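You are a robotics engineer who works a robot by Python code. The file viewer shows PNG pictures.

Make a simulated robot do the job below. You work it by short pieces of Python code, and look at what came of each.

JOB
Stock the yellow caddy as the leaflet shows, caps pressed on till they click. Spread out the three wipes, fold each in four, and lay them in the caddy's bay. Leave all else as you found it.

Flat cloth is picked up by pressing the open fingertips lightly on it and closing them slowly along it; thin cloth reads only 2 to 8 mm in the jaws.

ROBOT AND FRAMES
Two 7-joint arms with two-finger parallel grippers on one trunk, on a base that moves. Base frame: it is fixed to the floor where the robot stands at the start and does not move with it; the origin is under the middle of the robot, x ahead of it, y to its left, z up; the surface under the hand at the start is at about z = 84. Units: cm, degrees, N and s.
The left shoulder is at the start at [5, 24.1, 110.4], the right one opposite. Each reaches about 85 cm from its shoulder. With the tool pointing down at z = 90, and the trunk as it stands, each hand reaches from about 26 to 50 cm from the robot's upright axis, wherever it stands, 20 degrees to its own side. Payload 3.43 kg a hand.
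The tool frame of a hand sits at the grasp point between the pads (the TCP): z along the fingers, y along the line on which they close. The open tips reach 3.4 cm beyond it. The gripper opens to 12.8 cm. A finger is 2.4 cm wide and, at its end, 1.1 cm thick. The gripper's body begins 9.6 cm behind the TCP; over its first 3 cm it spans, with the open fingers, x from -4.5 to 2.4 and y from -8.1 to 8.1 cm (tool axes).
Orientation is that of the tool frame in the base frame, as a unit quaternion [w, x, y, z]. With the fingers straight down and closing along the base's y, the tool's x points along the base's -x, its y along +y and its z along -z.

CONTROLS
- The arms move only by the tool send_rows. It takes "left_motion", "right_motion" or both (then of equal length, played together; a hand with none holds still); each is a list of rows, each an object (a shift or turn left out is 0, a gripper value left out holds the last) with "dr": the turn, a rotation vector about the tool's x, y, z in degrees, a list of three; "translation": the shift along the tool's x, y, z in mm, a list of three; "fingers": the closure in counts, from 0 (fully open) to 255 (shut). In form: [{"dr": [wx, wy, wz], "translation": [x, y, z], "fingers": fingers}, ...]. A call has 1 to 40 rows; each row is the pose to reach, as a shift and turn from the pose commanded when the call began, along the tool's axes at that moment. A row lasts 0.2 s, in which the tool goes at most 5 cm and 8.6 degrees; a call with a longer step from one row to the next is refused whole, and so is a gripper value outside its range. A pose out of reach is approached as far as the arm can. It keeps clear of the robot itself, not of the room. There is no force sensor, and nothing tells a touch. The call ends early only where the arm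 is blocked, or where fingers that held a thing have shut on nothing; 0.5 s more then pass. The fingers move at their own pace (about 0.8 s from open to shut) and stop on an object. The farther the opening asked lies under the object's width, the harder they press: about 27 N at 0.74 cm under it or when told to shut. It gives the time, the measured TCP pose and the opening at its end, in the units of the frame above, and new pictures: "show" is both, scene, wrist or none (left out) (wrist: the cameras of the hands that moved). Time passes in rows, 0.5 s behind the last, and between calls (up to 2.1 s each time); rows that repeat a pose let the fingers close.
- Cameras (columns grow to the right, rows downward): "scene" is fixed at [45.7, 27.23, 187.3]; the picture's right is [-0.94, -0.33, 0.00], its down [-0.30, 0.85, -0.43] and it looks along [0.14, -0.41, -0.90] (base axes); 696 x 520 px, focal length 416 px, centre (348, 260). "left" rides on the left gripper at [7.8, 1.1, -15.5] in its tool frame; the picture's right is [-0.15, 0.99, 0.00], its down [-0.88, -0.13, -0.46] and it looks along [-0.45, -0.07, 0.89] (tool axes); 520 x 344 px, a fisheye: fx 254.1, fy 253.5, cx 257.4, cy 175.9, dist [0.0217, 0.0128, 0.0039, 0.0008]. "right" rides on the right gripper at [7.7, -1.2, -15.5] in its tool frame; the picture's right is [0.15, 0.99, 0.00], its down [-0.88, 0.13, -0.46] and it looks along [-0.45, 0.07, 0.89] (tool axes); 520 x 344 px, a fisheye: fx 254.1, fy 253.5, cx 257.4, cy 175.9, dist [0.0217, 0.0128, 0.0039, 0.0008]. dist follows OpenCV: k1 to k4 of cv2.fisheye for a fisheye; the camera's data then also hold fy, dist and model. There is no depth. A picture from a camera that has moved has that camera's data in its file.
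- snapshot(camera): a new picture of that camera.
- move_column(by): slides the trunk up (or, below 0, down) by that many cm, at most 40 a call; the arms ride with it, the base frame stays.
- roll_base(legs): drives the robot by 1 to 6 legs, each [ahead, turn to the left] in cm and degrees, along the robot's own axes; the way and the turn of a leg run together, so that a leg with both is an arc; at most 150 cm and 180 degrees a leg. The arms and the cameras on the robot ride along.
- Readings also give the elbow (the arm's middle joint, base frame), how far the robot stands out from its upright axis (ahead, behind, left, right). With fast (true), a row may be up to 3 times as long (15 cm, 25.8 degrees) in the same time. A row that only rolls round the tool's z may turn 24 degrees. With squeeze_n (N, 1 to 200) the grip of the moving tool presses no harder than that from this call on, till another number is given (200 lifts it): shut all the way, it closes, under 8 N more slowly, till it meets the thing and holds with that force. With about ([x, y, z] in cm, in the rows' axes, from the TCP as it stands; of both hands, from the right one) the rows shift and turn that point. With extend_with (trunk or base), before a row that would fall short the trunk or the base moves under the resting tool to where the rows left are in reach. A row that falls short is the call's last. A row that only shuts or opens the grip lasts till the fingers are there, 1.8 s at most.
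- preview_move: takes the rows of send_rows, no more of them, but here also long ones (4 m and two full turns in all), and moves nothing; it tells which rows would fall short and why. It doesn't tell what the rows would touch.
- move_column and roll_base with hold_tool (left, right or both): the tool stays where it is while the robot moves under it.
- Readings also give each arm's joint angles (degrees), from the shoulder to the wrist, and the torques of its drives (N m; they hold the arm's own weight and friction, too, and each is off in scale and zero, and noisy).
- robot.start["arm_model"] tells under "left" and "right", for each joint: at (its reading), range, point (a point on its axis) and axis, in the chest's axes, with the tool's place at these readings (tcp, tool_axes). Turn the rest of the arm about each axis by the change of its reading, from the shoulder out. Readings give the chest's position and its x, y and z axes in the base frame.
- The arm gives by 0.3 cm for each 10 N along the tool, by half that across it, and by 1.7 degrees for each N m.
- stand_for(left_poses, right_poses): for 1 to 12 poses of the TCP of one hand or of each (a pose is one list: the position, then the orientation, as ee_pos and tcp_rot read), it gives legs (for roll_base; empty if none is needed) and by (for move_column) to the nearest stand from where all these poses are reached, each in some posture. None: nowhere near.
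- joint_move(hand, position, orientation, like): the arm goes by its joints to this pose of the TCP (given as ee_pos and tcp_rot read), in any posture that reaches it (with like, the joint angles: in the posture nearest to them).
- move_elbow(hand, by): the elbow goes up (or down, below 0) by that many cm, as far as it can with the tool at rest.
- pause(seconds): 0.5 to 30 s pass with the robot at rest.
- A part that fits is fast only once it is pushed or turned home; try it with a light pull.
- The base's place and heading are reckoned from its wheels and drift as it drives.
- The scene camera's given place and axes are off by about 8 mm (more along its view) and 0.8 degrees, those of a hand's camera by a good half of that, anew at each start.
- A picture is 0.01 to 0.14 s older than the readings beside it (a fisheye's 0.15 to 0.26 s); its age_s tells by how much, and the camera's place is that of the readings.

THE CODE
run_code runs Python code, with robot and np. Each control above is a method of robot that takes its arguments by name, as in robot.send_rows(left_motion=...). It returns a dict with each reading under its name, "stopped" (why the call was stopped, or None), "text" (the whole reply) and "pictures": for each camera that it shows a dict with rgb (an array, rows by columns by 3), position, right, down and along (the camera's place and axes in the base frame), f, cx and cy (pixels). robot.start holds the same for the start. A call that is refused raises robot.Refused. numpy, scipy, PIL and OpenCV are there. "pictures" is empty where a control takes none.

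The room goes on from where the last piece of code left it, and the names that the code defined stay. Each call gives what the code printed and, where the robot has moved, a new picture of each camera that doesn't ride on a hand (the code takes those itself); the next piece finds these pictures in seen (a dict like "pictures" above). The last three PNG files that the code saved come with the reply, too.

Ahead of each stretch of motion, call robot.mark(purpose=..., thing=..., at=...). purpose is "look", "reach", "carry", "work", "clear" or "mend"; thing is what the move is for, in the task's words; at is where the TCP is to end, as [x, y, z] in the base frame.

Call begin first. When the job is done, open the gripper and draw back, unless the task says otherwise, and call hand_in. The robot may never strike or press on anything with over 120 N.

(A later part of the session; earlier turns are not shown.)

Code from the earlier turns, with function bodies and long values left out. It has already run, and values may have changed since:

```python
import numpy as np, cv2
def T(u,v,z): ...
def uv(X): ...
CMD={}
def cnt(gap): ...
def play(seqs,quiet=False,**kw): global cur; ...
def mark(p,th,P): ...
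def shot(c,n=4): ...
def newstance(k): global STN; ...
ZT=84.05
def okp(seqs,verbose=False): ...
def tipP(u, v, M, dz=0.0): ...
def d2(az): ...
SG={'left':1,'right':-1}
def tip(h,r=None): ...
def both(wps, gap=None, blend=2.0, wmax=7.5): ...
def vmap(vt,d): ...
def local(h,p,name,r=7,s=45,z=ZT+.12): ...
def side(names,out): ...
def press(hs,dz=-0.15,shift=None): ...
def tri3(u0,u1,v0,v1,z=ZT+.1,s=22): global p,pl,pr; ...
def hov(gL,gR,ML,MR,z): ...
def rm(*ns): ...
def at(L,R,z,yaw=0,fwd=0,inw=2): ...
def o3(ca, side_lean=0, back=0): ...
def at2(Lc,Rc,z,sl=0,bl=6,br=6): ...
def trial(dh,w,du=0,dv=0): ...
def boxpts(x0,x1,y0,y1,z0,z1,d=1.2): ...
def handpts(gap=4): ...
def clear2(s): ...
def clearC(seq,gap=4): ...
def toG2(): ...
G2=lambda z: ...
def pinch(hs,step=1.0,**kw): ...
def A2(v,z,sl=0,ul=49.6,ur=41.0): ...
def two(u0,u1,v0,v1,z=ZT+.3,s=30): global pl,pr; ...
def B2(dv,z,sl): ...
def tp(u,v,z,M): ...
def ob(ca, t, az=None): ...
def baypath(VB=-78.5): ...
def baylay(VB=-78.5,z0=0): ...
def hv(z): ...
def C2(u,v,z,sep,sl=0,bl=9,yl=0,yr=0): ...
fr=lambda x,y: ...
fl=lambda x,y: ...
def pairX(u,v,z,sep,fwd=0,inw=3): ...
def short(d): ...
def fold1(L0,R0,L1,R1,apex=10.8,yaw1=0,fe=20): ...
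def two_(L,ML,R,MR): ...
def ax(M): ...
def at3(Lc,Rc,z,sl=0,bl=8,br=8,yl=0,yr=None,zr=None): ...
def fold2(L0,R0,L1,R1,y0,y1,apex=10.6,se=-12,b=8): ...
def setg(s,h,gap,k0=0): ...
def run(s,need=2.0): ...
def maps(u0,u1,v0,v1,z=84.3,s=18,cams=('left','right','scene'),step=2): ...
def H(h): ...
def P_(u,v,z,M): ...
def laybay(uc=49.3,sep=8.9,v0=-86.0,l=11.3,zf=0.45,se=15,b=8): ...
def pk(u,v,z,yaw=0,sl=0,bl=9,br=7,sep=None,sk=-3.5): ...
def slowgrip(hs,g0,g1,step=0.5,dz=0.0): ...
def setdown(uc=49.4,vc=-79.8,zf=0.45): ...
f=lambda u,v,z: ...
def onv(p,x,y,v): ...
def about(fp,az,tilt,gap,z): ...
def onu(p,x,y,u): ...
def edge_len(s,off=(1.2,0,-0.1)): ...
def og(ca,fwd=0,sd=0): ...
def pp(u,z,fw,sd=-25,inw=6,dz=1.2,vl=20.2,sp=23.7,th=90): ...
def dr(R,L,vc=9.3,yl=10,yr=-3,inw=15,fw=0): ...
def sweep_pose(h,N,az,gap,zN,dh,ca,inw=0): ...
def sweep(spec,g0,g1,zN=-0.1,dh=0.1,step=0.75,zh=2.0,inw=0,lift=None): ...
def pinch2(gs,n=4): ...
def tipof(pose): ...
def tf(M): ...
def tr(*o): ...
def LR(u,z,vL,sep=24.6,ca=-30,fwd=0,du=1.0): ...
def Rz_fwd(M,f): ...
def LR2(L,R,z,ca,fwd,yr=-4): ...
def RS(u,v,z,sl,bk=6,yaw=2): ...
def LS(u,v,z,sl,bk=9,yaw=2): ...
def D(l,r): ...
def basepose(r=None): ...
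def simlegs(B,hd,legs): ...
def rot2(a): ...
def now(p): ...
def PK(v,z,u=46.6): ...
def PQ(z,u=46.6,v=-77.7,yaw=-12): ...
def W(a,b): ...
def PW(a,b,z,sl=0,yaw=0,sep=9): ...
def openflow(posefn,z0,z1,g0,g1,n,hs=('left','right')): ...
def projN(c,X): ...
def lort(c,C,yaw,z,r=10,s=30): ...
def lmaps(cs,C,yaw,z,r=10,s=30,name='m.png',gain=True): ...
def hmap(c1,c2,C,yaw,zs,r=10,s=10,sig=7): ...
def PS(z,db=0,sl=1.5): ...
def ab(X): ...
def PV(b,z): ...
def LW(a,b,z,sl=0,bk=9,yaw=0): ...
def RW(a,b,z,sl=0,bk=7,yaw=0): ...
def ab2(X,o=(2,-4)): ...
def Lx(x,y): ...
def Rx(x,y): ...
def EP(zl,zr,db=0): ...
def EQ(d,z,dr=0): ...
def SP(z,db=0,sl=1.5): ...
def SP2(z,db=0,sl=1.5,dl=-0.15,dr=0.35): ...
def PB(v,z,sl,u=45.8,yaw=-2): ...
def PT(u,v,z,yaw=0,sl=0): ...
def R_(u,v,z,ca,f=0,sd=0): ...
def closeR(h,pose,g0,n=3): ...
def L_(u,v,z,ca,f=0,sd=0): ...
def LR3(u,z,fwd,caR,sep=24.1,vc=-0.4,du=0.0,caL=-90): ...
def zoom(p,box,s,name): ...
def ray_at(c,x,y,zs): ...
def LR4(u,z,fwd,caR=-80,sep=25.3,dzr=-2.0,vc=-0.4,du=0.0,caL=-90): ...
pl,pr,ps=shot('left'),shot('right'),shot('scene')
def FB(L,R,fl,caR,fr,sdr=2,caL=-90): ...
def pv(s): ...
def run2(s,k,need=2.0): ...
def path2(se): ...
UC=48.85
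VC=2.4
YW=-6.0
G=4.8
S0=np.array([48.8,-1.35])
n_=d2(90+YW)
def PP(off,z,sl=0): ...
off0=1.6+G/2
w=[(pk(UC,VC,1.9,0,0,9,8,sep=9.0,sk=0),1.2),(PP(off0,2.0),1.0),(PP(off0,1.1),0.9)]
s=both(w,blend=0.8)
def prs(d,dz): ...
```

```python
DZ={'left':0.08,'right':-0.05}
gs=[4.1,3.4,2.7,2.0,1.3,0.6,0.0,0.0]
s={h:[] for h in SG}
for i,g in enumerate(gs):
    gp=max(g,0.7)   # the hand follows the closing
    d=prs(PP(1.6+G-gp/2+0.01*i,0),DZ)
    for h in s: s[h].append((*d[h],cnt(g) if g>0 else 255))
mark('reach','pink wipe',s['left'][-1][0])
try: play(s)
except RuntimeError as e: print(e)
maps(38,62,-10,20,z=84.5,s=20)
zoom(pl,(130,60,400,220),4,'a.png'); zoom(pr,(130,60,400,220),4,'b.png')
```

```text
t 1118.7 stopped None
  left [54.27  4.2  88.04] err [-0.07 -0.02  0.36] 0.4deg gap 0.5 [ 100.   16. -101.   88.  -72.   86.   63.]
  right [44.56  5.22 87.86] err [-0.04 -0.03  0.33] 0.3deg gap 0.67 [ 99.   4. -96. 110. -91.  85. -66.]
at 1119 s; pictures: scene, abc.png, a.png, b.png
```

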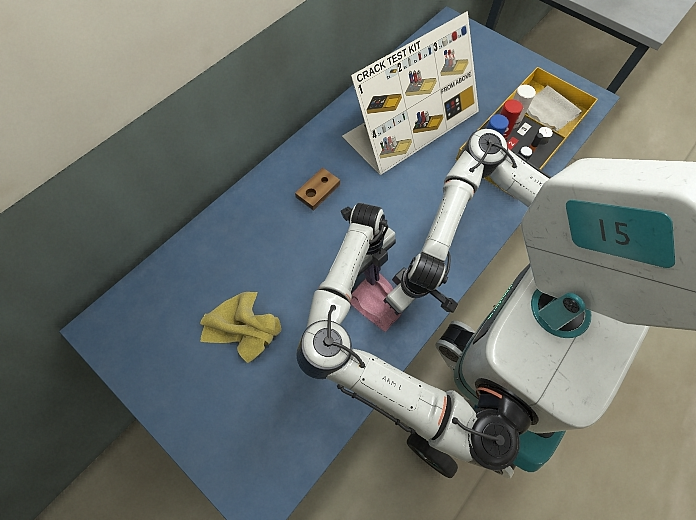

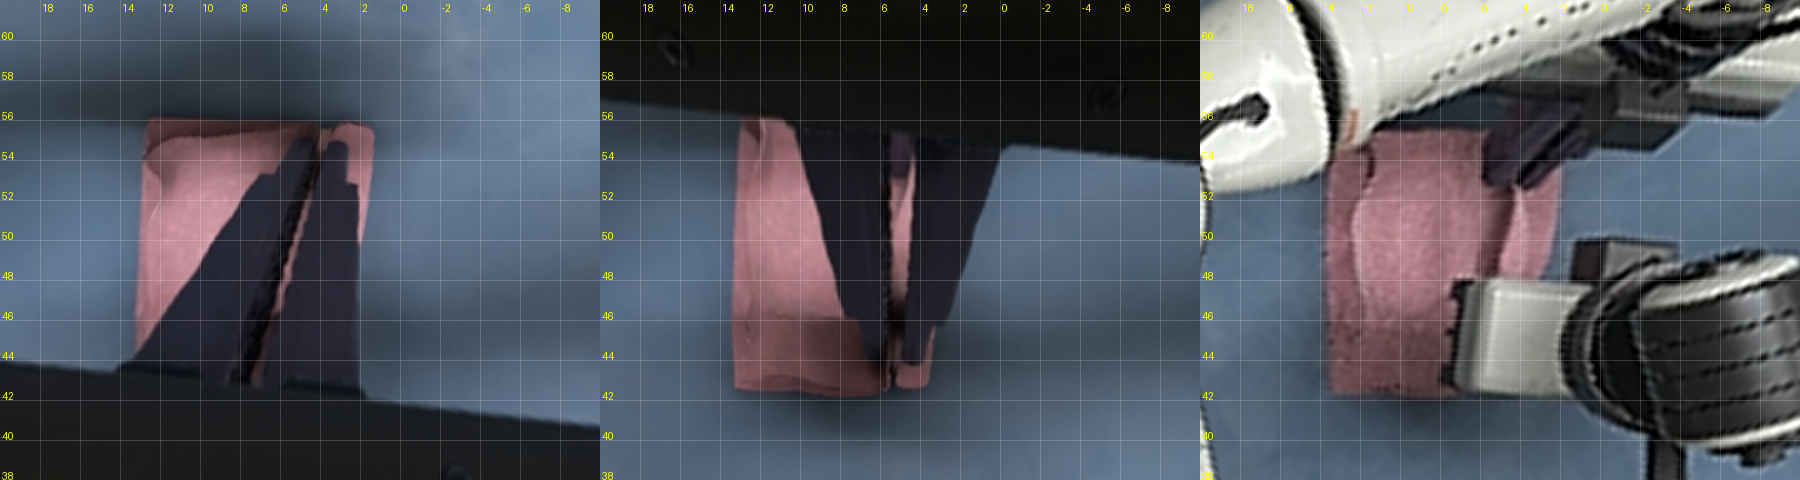

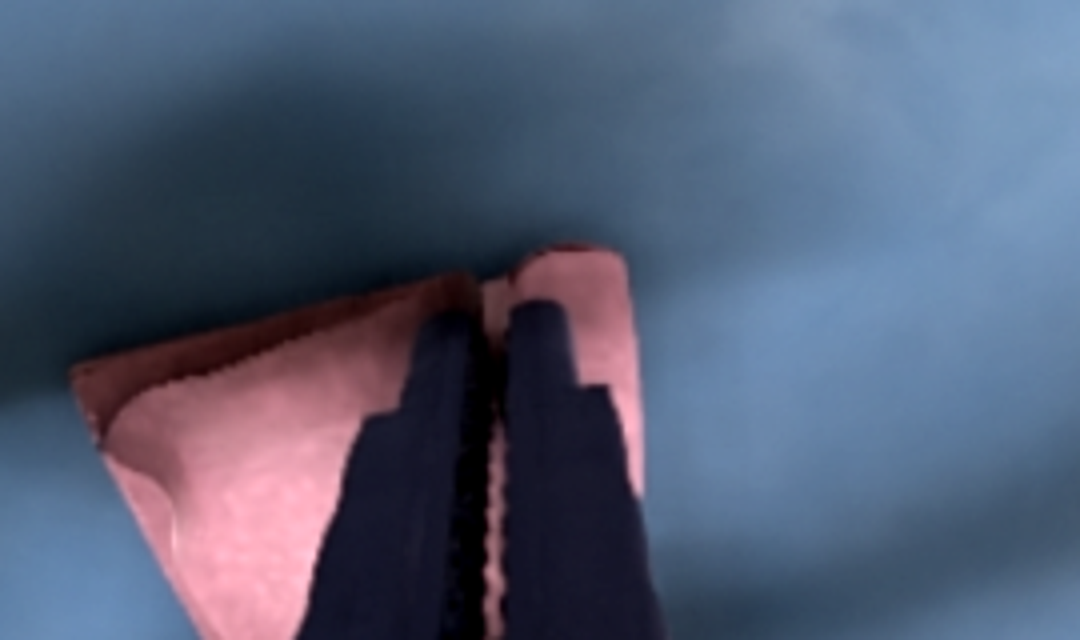

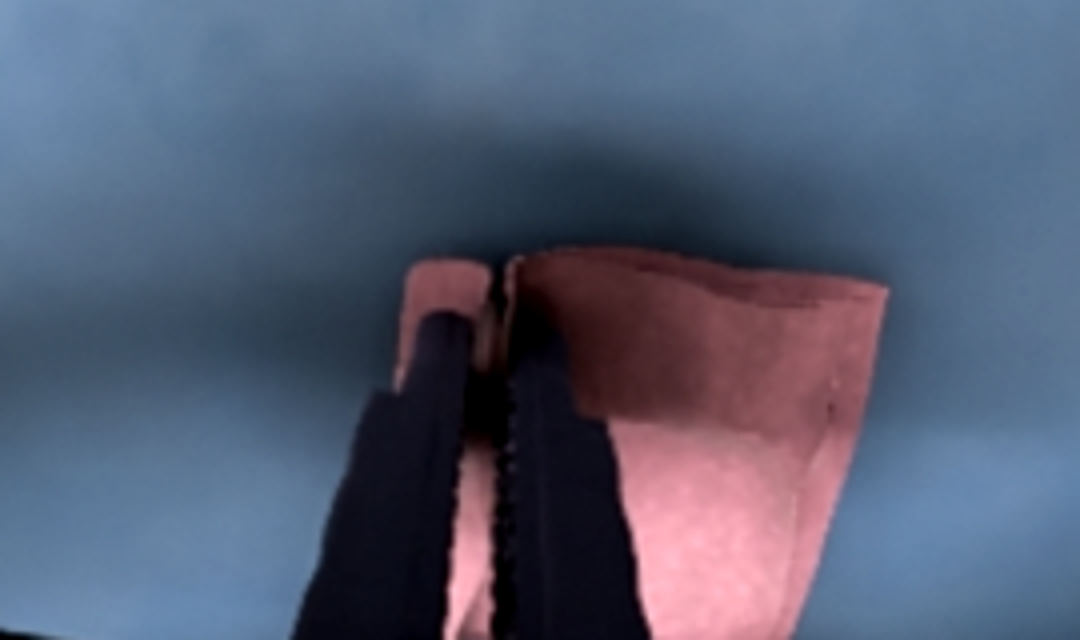

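```python
o1=1.6+G-0.3
w=[(PP(o1+0.3,2.0),1.2),(PP(o1+1.5,6.0),1.8),(PP(o1+2.5,11.5),2.2)]
mark('carry','pink wipe',w[-1][0]['left'][0])
run(both(w))
pl,pr,ps=shot('left'),shot('right'),shot('scene')
zoom(pl,(170,50,350,200),5,'a.png'); zoom(pr,(170,50,350,200),5,'b.png'); zoom(ps,(330,250,430,350),9,'c.png')
```

```text
t 1121.0 stopped None
  left [54.57  6.77 98.97] err [-0.04  0.09  0.06] 0.2deg gap 0.5 [110.  19. -96.  86. -63.  96.  60.]
  right [44.8   7.72 98.94] err [-0.05  0.01  0.02] 0.2deg gap 0.64 [108.   0. -84. 100. -78.  95. -71.]
at 1122 s; pictures: scene, a.png, b.png, c.png
```

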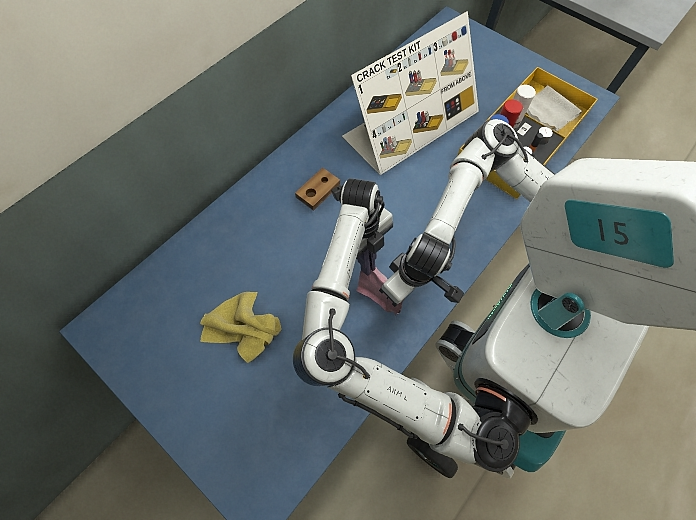

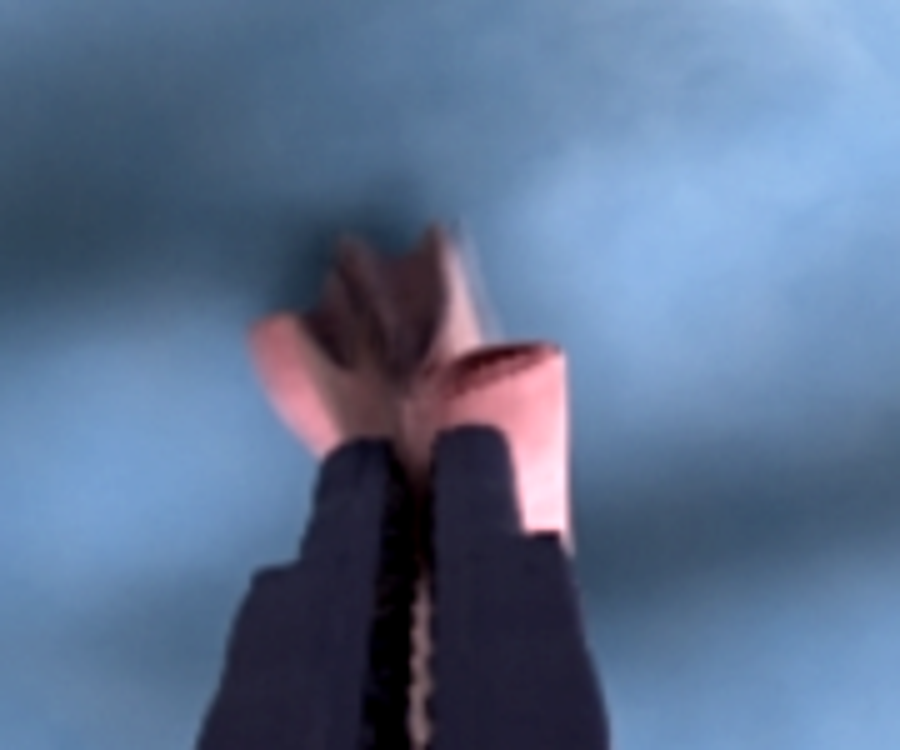

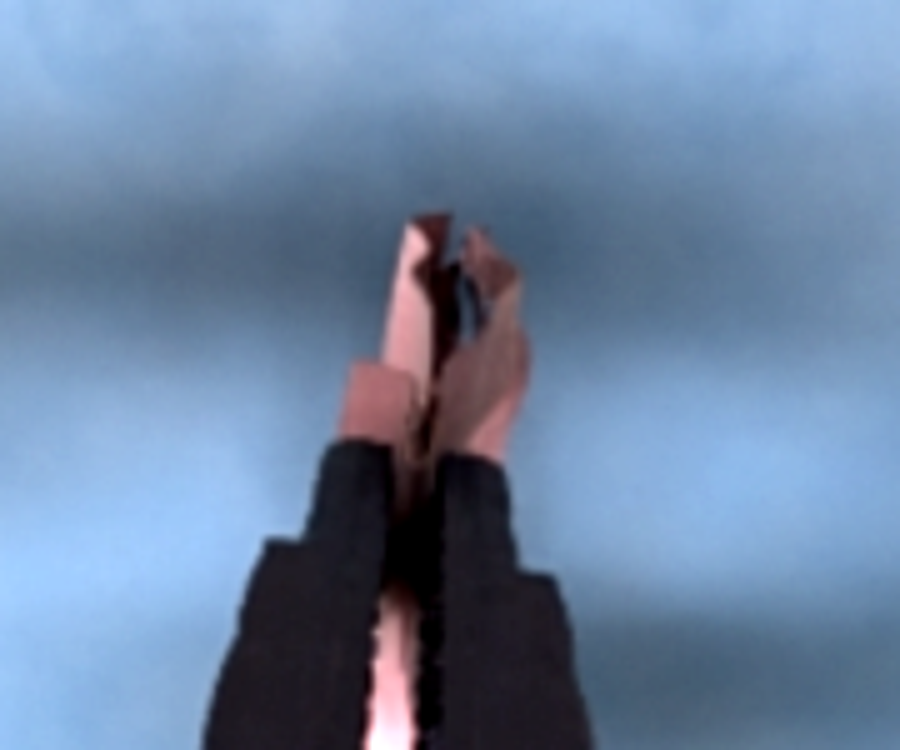

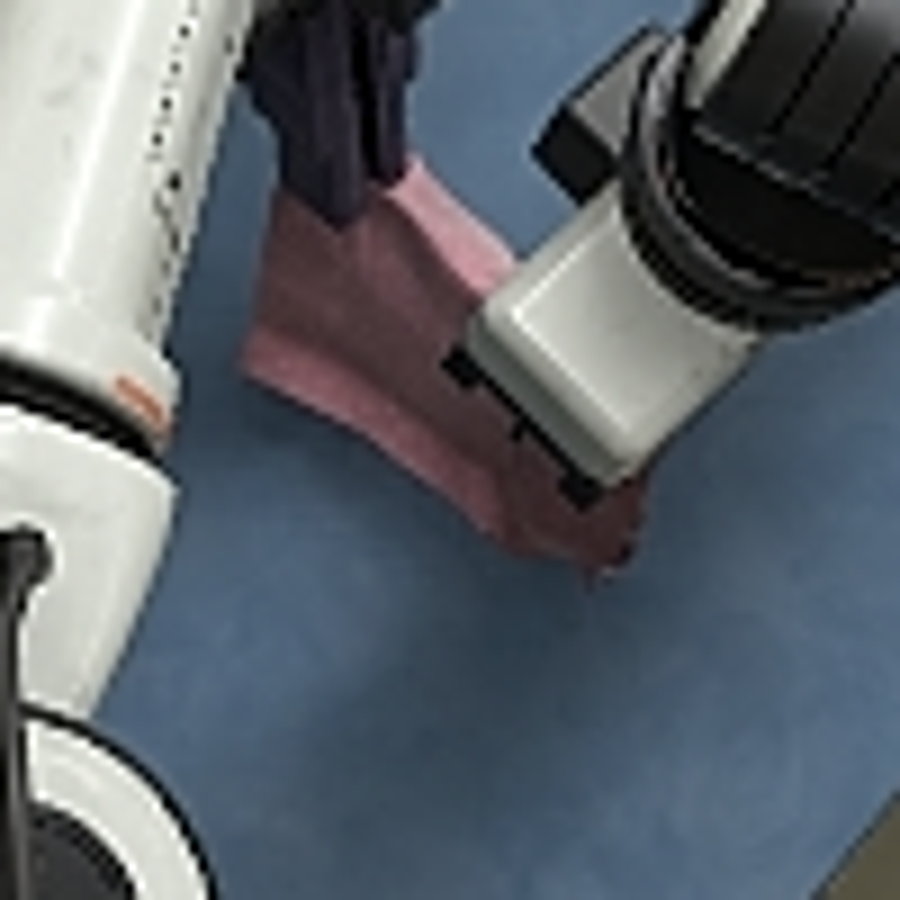

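```python
print(basepose())
B,hd=basepose()[:2] if len(basepose())==2 else (basepose()[:2],basepose()[2])
for mid in (33.5,36.5):
    print(mid,simlegs(B,hd,[[0,-95-hd],[mid,0],[12,45]]))
def PQ(u,v,z,yaw,sl=0): return pk(u,v,z,yaw,sl,9,8,sep=8.8,sk=0)
w=[(PQ(54,4,17,20),3),(PQ(60.5,1.0,20.5,50.5),3)]
s=both(w); print(okp(s),clear2(s).min())
```

```text
(array([11.21, -0.22]), np.float64(1.5329403343824133))
33.5 (array([ 11.81, -44.74]), np.float64(-50.0))
36.5 (array([ 11.55, -47.73]), np.float64(-50.0))
True 3.0
at 1124 s; pictures: scene
```

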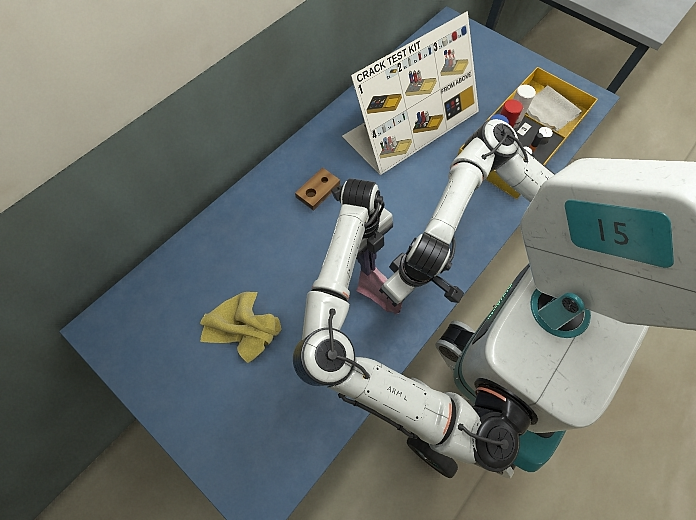

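```python
legs=[[0,-97.3],[36,0],[12,45]]
print(simlegs(B,hd,legs))
mark('carry','pink wipe',T(46,-84,ZT+20))
if run(s):
    cur=robot.roll_base(legs=legs); newstance(15)
    print(cur['stopped'],basepose(),tip('left'),tip('right'),cur['left_finger_gap'],cur['right_finger_gap'])
    maps(32,64,-96,-60,z=89.3,s=16,cams=('left','right','scene'))
```

```text
(array([ 10.96, -47.23]), np.float64(-50.76705966561758))
t 1127.0 stopped None
  left [ 63.6    4.82 107.92] err [-0.03  0.01  0.01] 0.4deg gap 0.5 [117.   7. -99.  52. -56. 101.  96.]
  right [ 57.41  -2.74 107.87] err [ 0.01  0.02 -0.05] 0.1deg gap 0.62 [ 109.   19.  -77.   86.  -75.  102. -158.]
None (array([  9.47, -46.17]), np.float64(-52.267059665617595)) [ 43.75 -85.16 104.51] [ 34.97 -84.62 104.56] 0.45 0.5
at 1137 s; pictures: scene, abc.png
```

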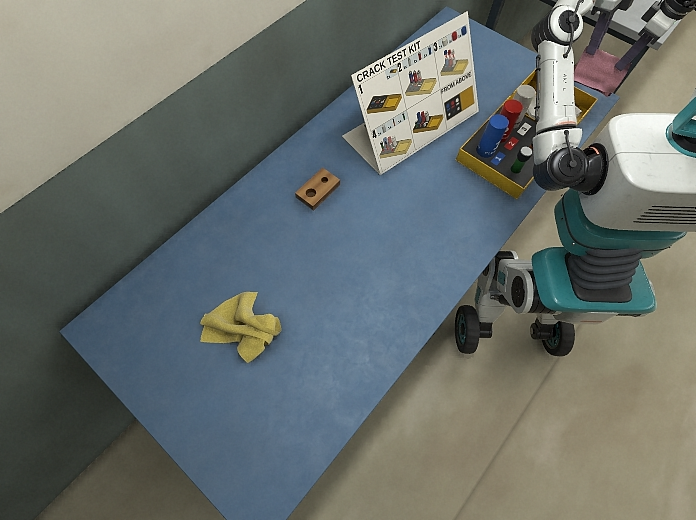

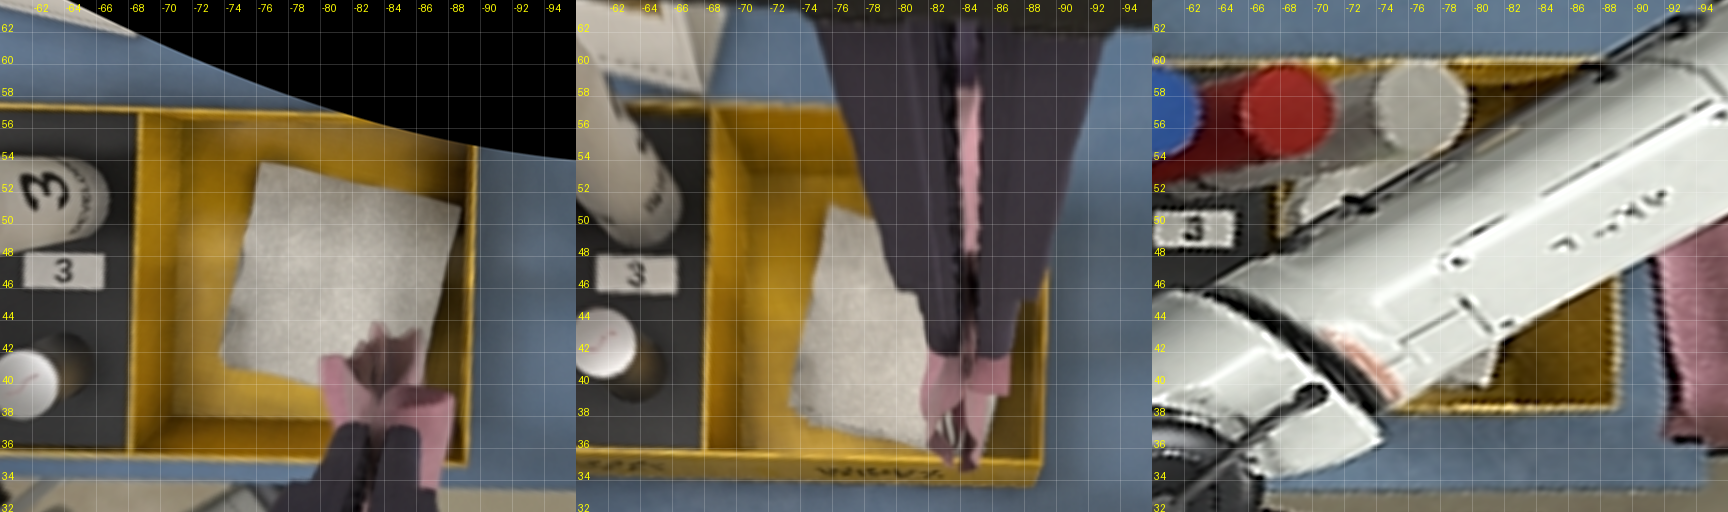

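```python
UB=46.1; YB=-2.5
def PW(v,z,sl,u=None,yaw=None): return pk(UB if u is None else u,v,z,YB if yaw is None else yaw,sl,9,8,sep=8.8,sk=0)
wa=[(PW(-90.5,17,-12,u=44),2.5),(PW(-93,12.5,-17),2.0),(PW(-92.6,10.2,-17),1.2)]
wb=[(PW(-89.3,8.6,-13),1.3),(PW(-85.8,6.6,-9),1.3),(PW(-83,4.8,-6),1.1)]
wc=[(PW(-80.5,3.4,-4),0.9),(PW(-79.6,2.6,-4),0.7)]
s=both(wa+wb+wc,blend=1.2); print(len(s['left']),okp(s),clear2(s).min())
mark('carry','pink wipe',wc[-1][0]['left'][0])
run(both(wa,blend=1.5))
pl,pr,ps=shot('left'),shot('right'),shot('scene')
zoom(pl,(130,20,400,220),4,'a.png'); zoom(pr,(130,20,400,220),4,'b.png')
```

```text
23 True 3.3
t 1140.5 stopped None
  left [ 51.14 -91.84  97.48] err [ 0.11 -0.01  0.01] 0.3deg gap 0.45 [ 105.   15. -100.   57.  -66.   76.   88.]
  right [ 41.32 -91.37  97.48] err [0.09 0.03 0.02] 0.1deg gap 0.48 [ 103.   11.  -90.   79.  -97.   91. -163.]
at 1141 s; pictures: scene, a.png, b.png
```

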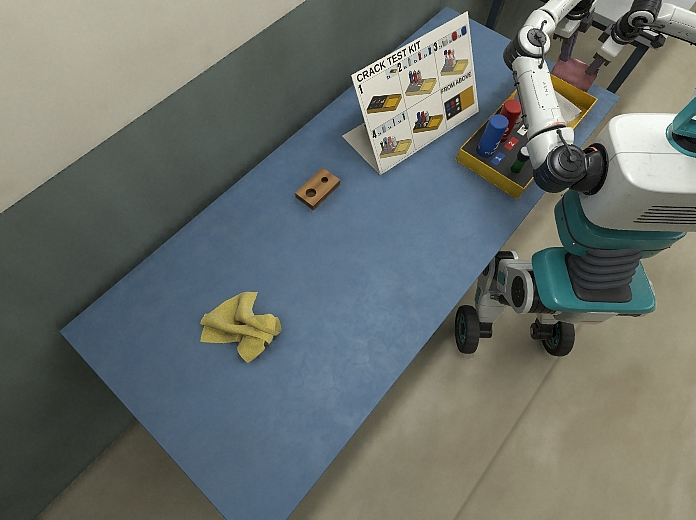

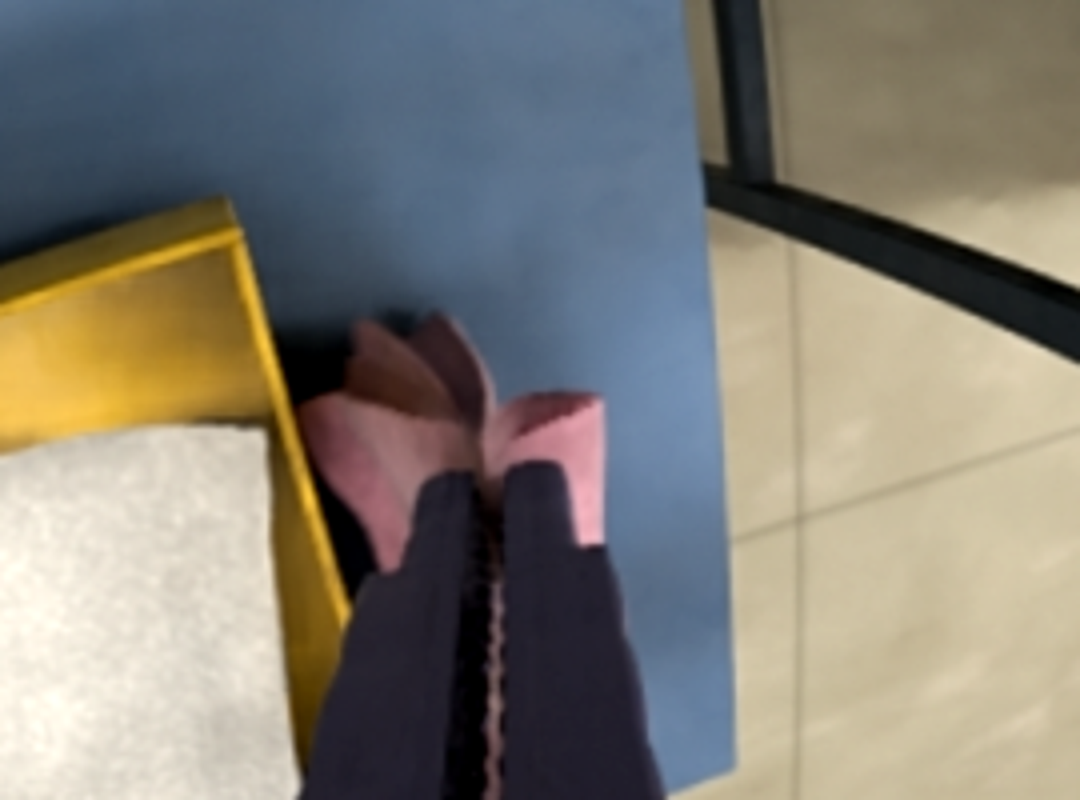

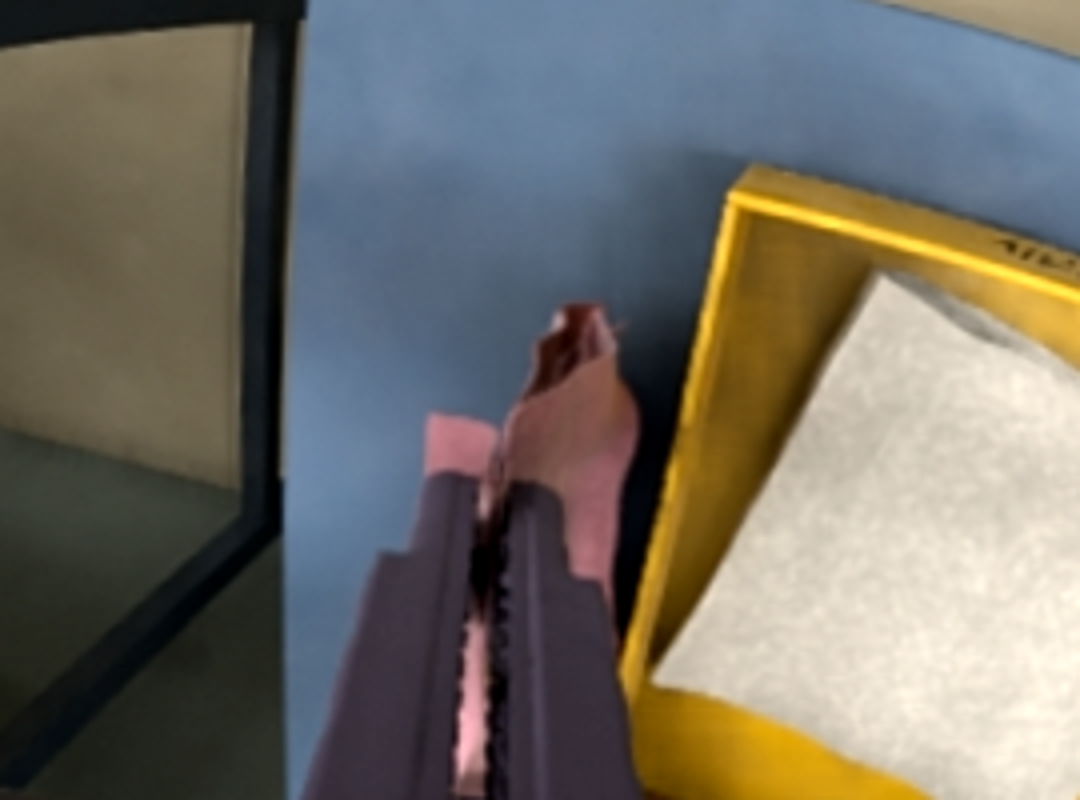

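```python
run(both(wb,blend=1.5))
maps(34,60,-96,-66,z=87,s=20,cams=('left','right'))
zoom(pl,(150,20,420,220),4,'a.png'); zoom(pr,(100,20,370,220),4,'b.png')
```

```text
t 1146.1 stopped None
  left [ 51.05 -82.84  92.18] err [ 0.03  0.03 -0.01] 0.3deg gap 0.45 [ 104.   25. -104.   75.  -67.   79.   96.]
  right [ 41.28 -82.39  92.15] err [ 0.05  0.04 -0.05] 0.3deg gap 0.48 [  96.    9.  -88.   86.  -93.   88. -153.]
at 1146 s; pictures: scene, abc.png, a.png, b.png
```

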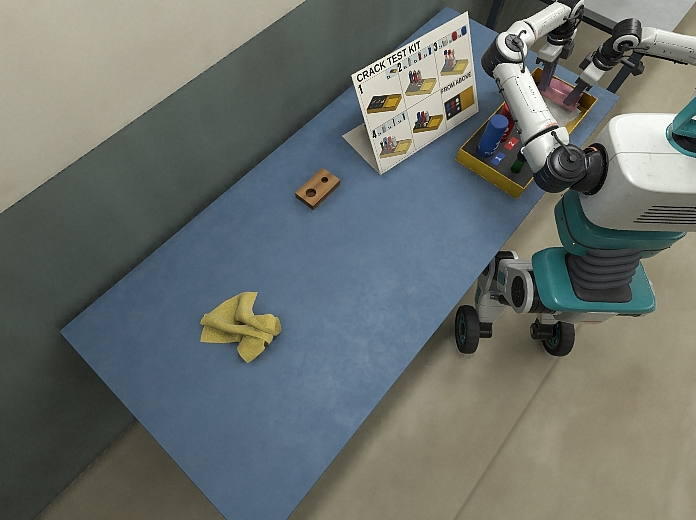

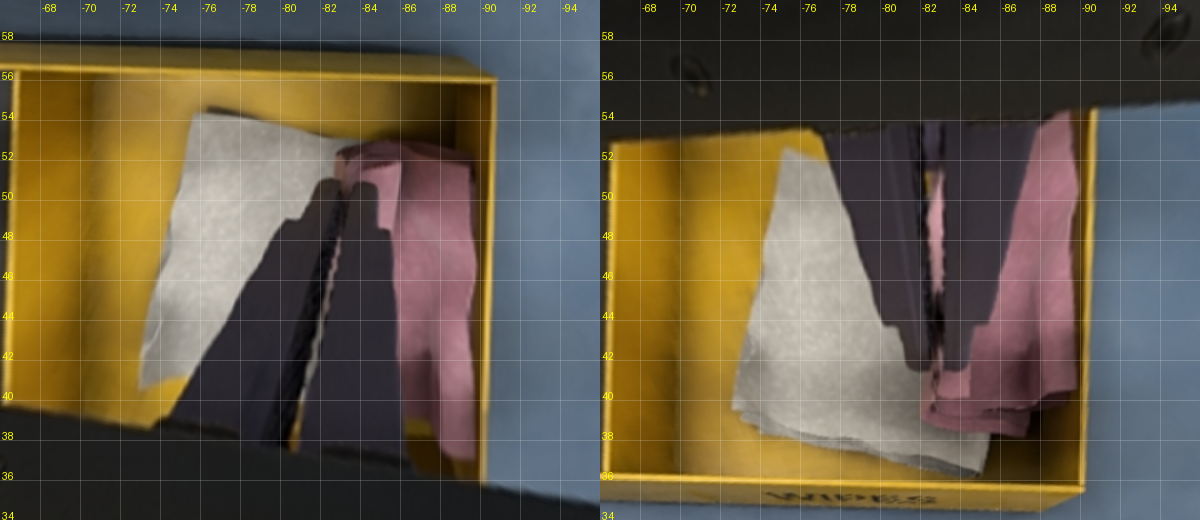

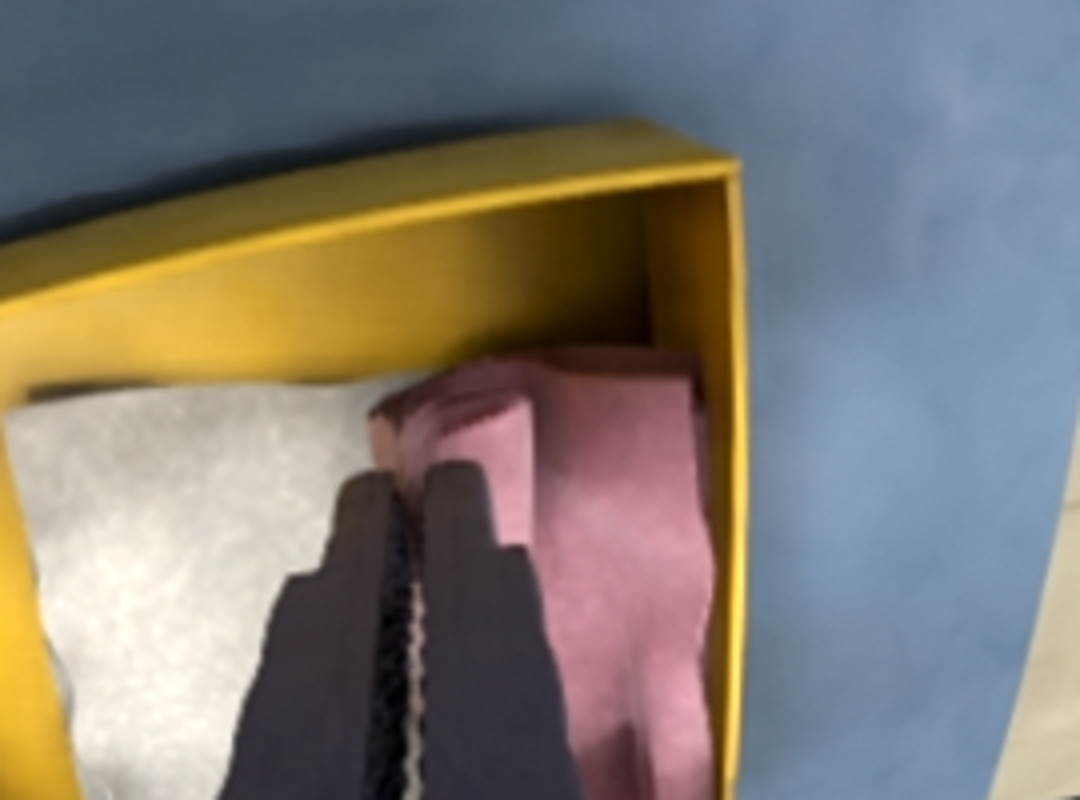

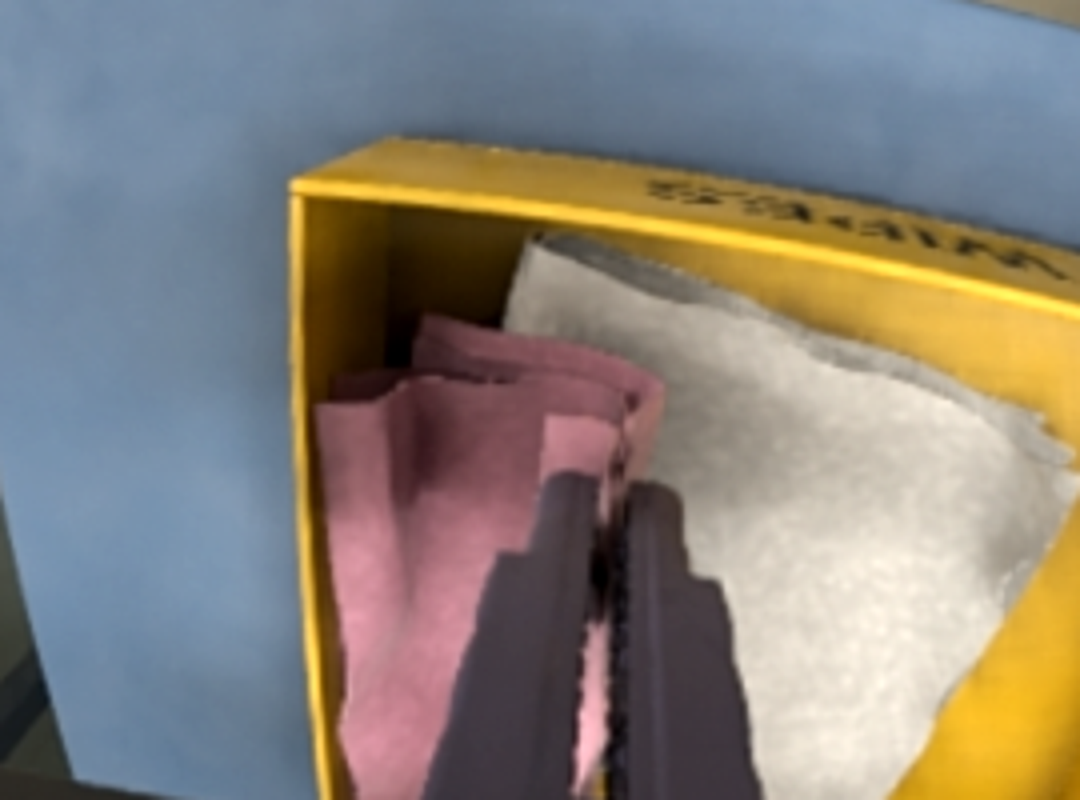

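```python
wc=[(PW(-80.6,4.2,-6),0.9),(PW(-79.0,3.3,-7),0.8)]
run(both(wc,blend=1.2))
maps(34,60,-94,-66,z=86,s=22,cams=('left','right'))
zoom(pl,(150,20,420,220),4,'a.png'); zoom(pr,(100,20,370,220),4,'b.png')
```

```text
t 1148.0 stopped None
  left [ 51.07 -78.76  90.65] err [ 0.04  0.05 -0.04] 0.2deg gap 0.45 [ 105.   33. -106.   87.  -70.   75.   99.]
  right [ 41.31 -78.39  90.66] err [ 0.08 -0.01 -0.03] 0.5deg gap 0.48 [  96.    5.  -90.   90.  -95.   88. -145.]
at 1149 s; pictures: scene, abc.png, a.png, b.png
```

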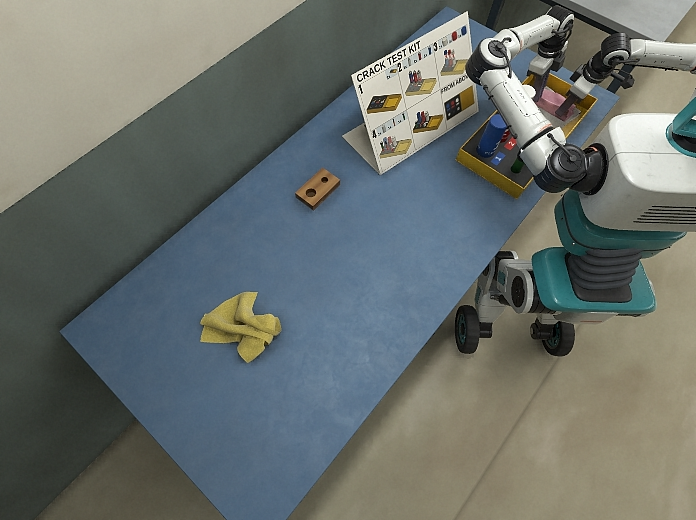

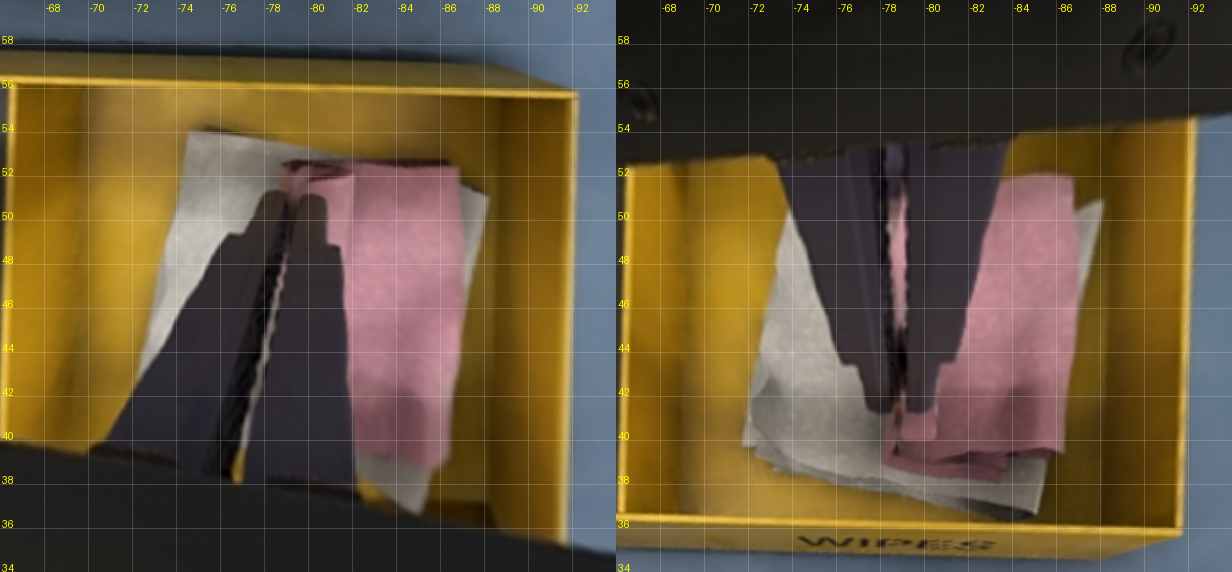

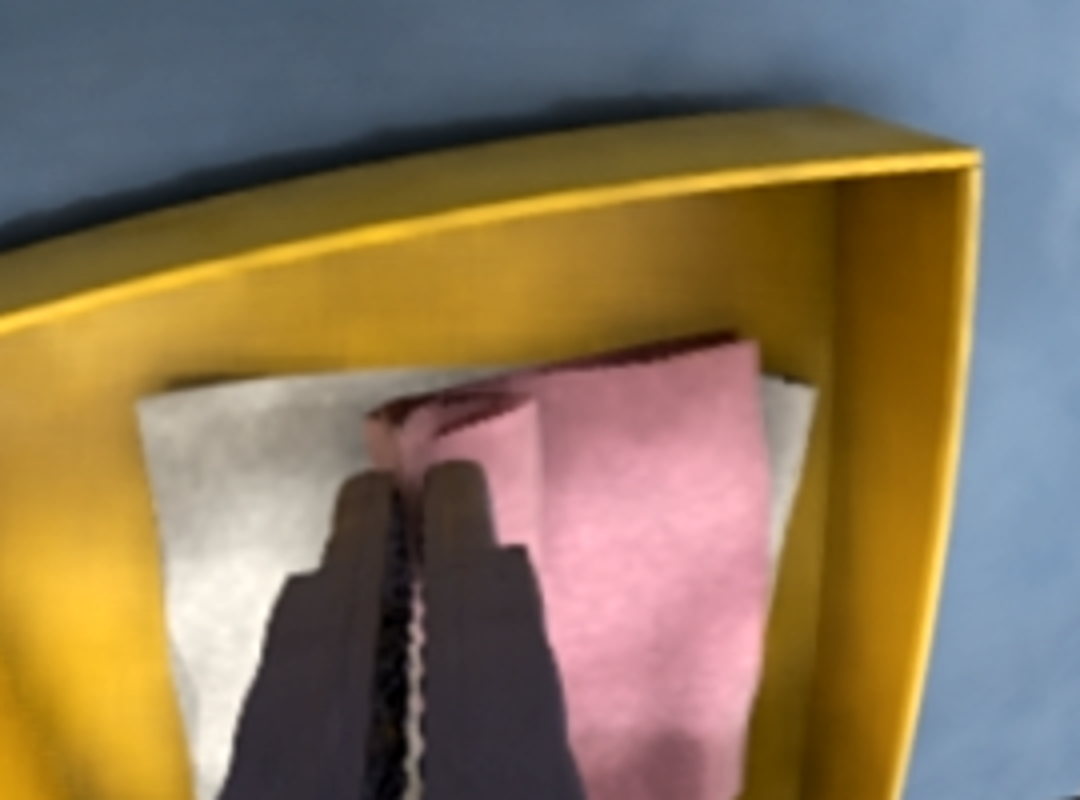

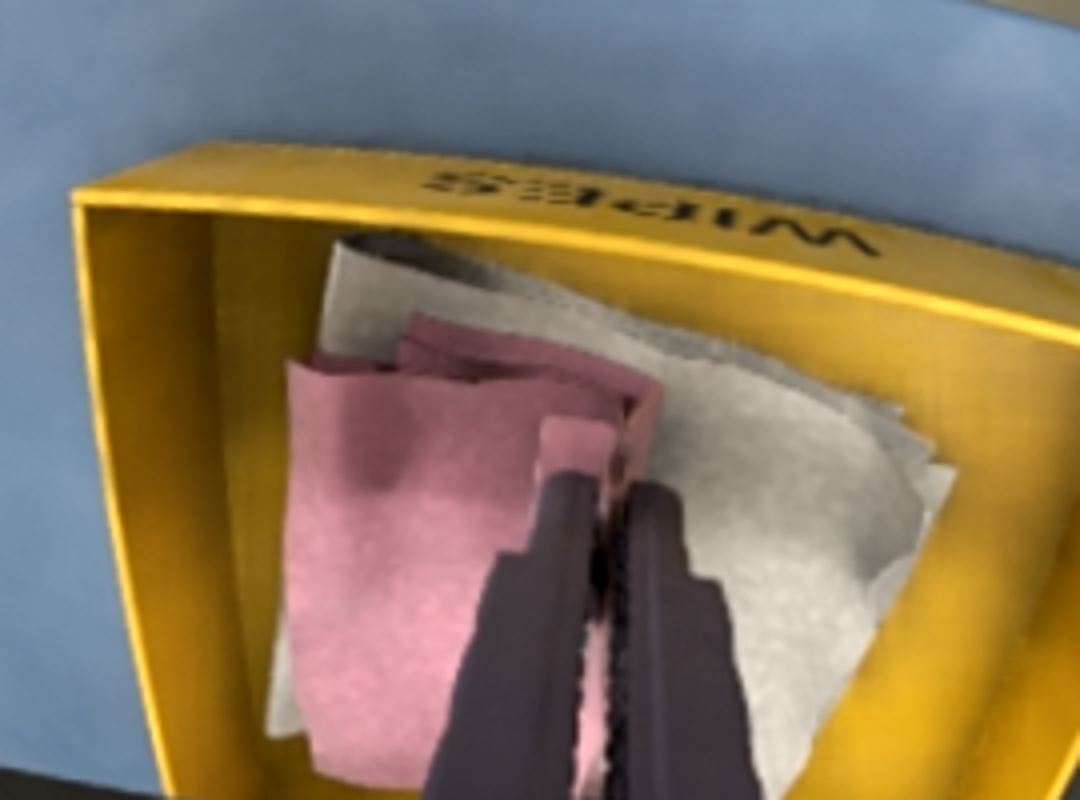

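```python
wc=[(PW(-79.5,2.05,-10),0.5)]
run(both(wc,blend=1.2))
maps(34,60,-94,-66,z=85.7,s=22,cams=('left','right'))
zoom(pl,(150,20,420,220),4,'a.png'); zoom(pr,(100,20,370,220),4,'b.png')
```

```text
t 1151.3 stopped None
  left [ 51.09 -79.13  89.7 ] err [0.06 0.   0.29] 0.2deg gap 0.48 [ 105.   35. -107.   90.  -71.   70.  100.]
  right [ 41.33 -78.65  89.55] err [0.1  0.05 0.14] 0.2deg gap 0.5 [  95.    4.  -92.   91.  -98.   87. -144.]
at 1151 s; pictures: scene, abc.png, a.png, b.png
```

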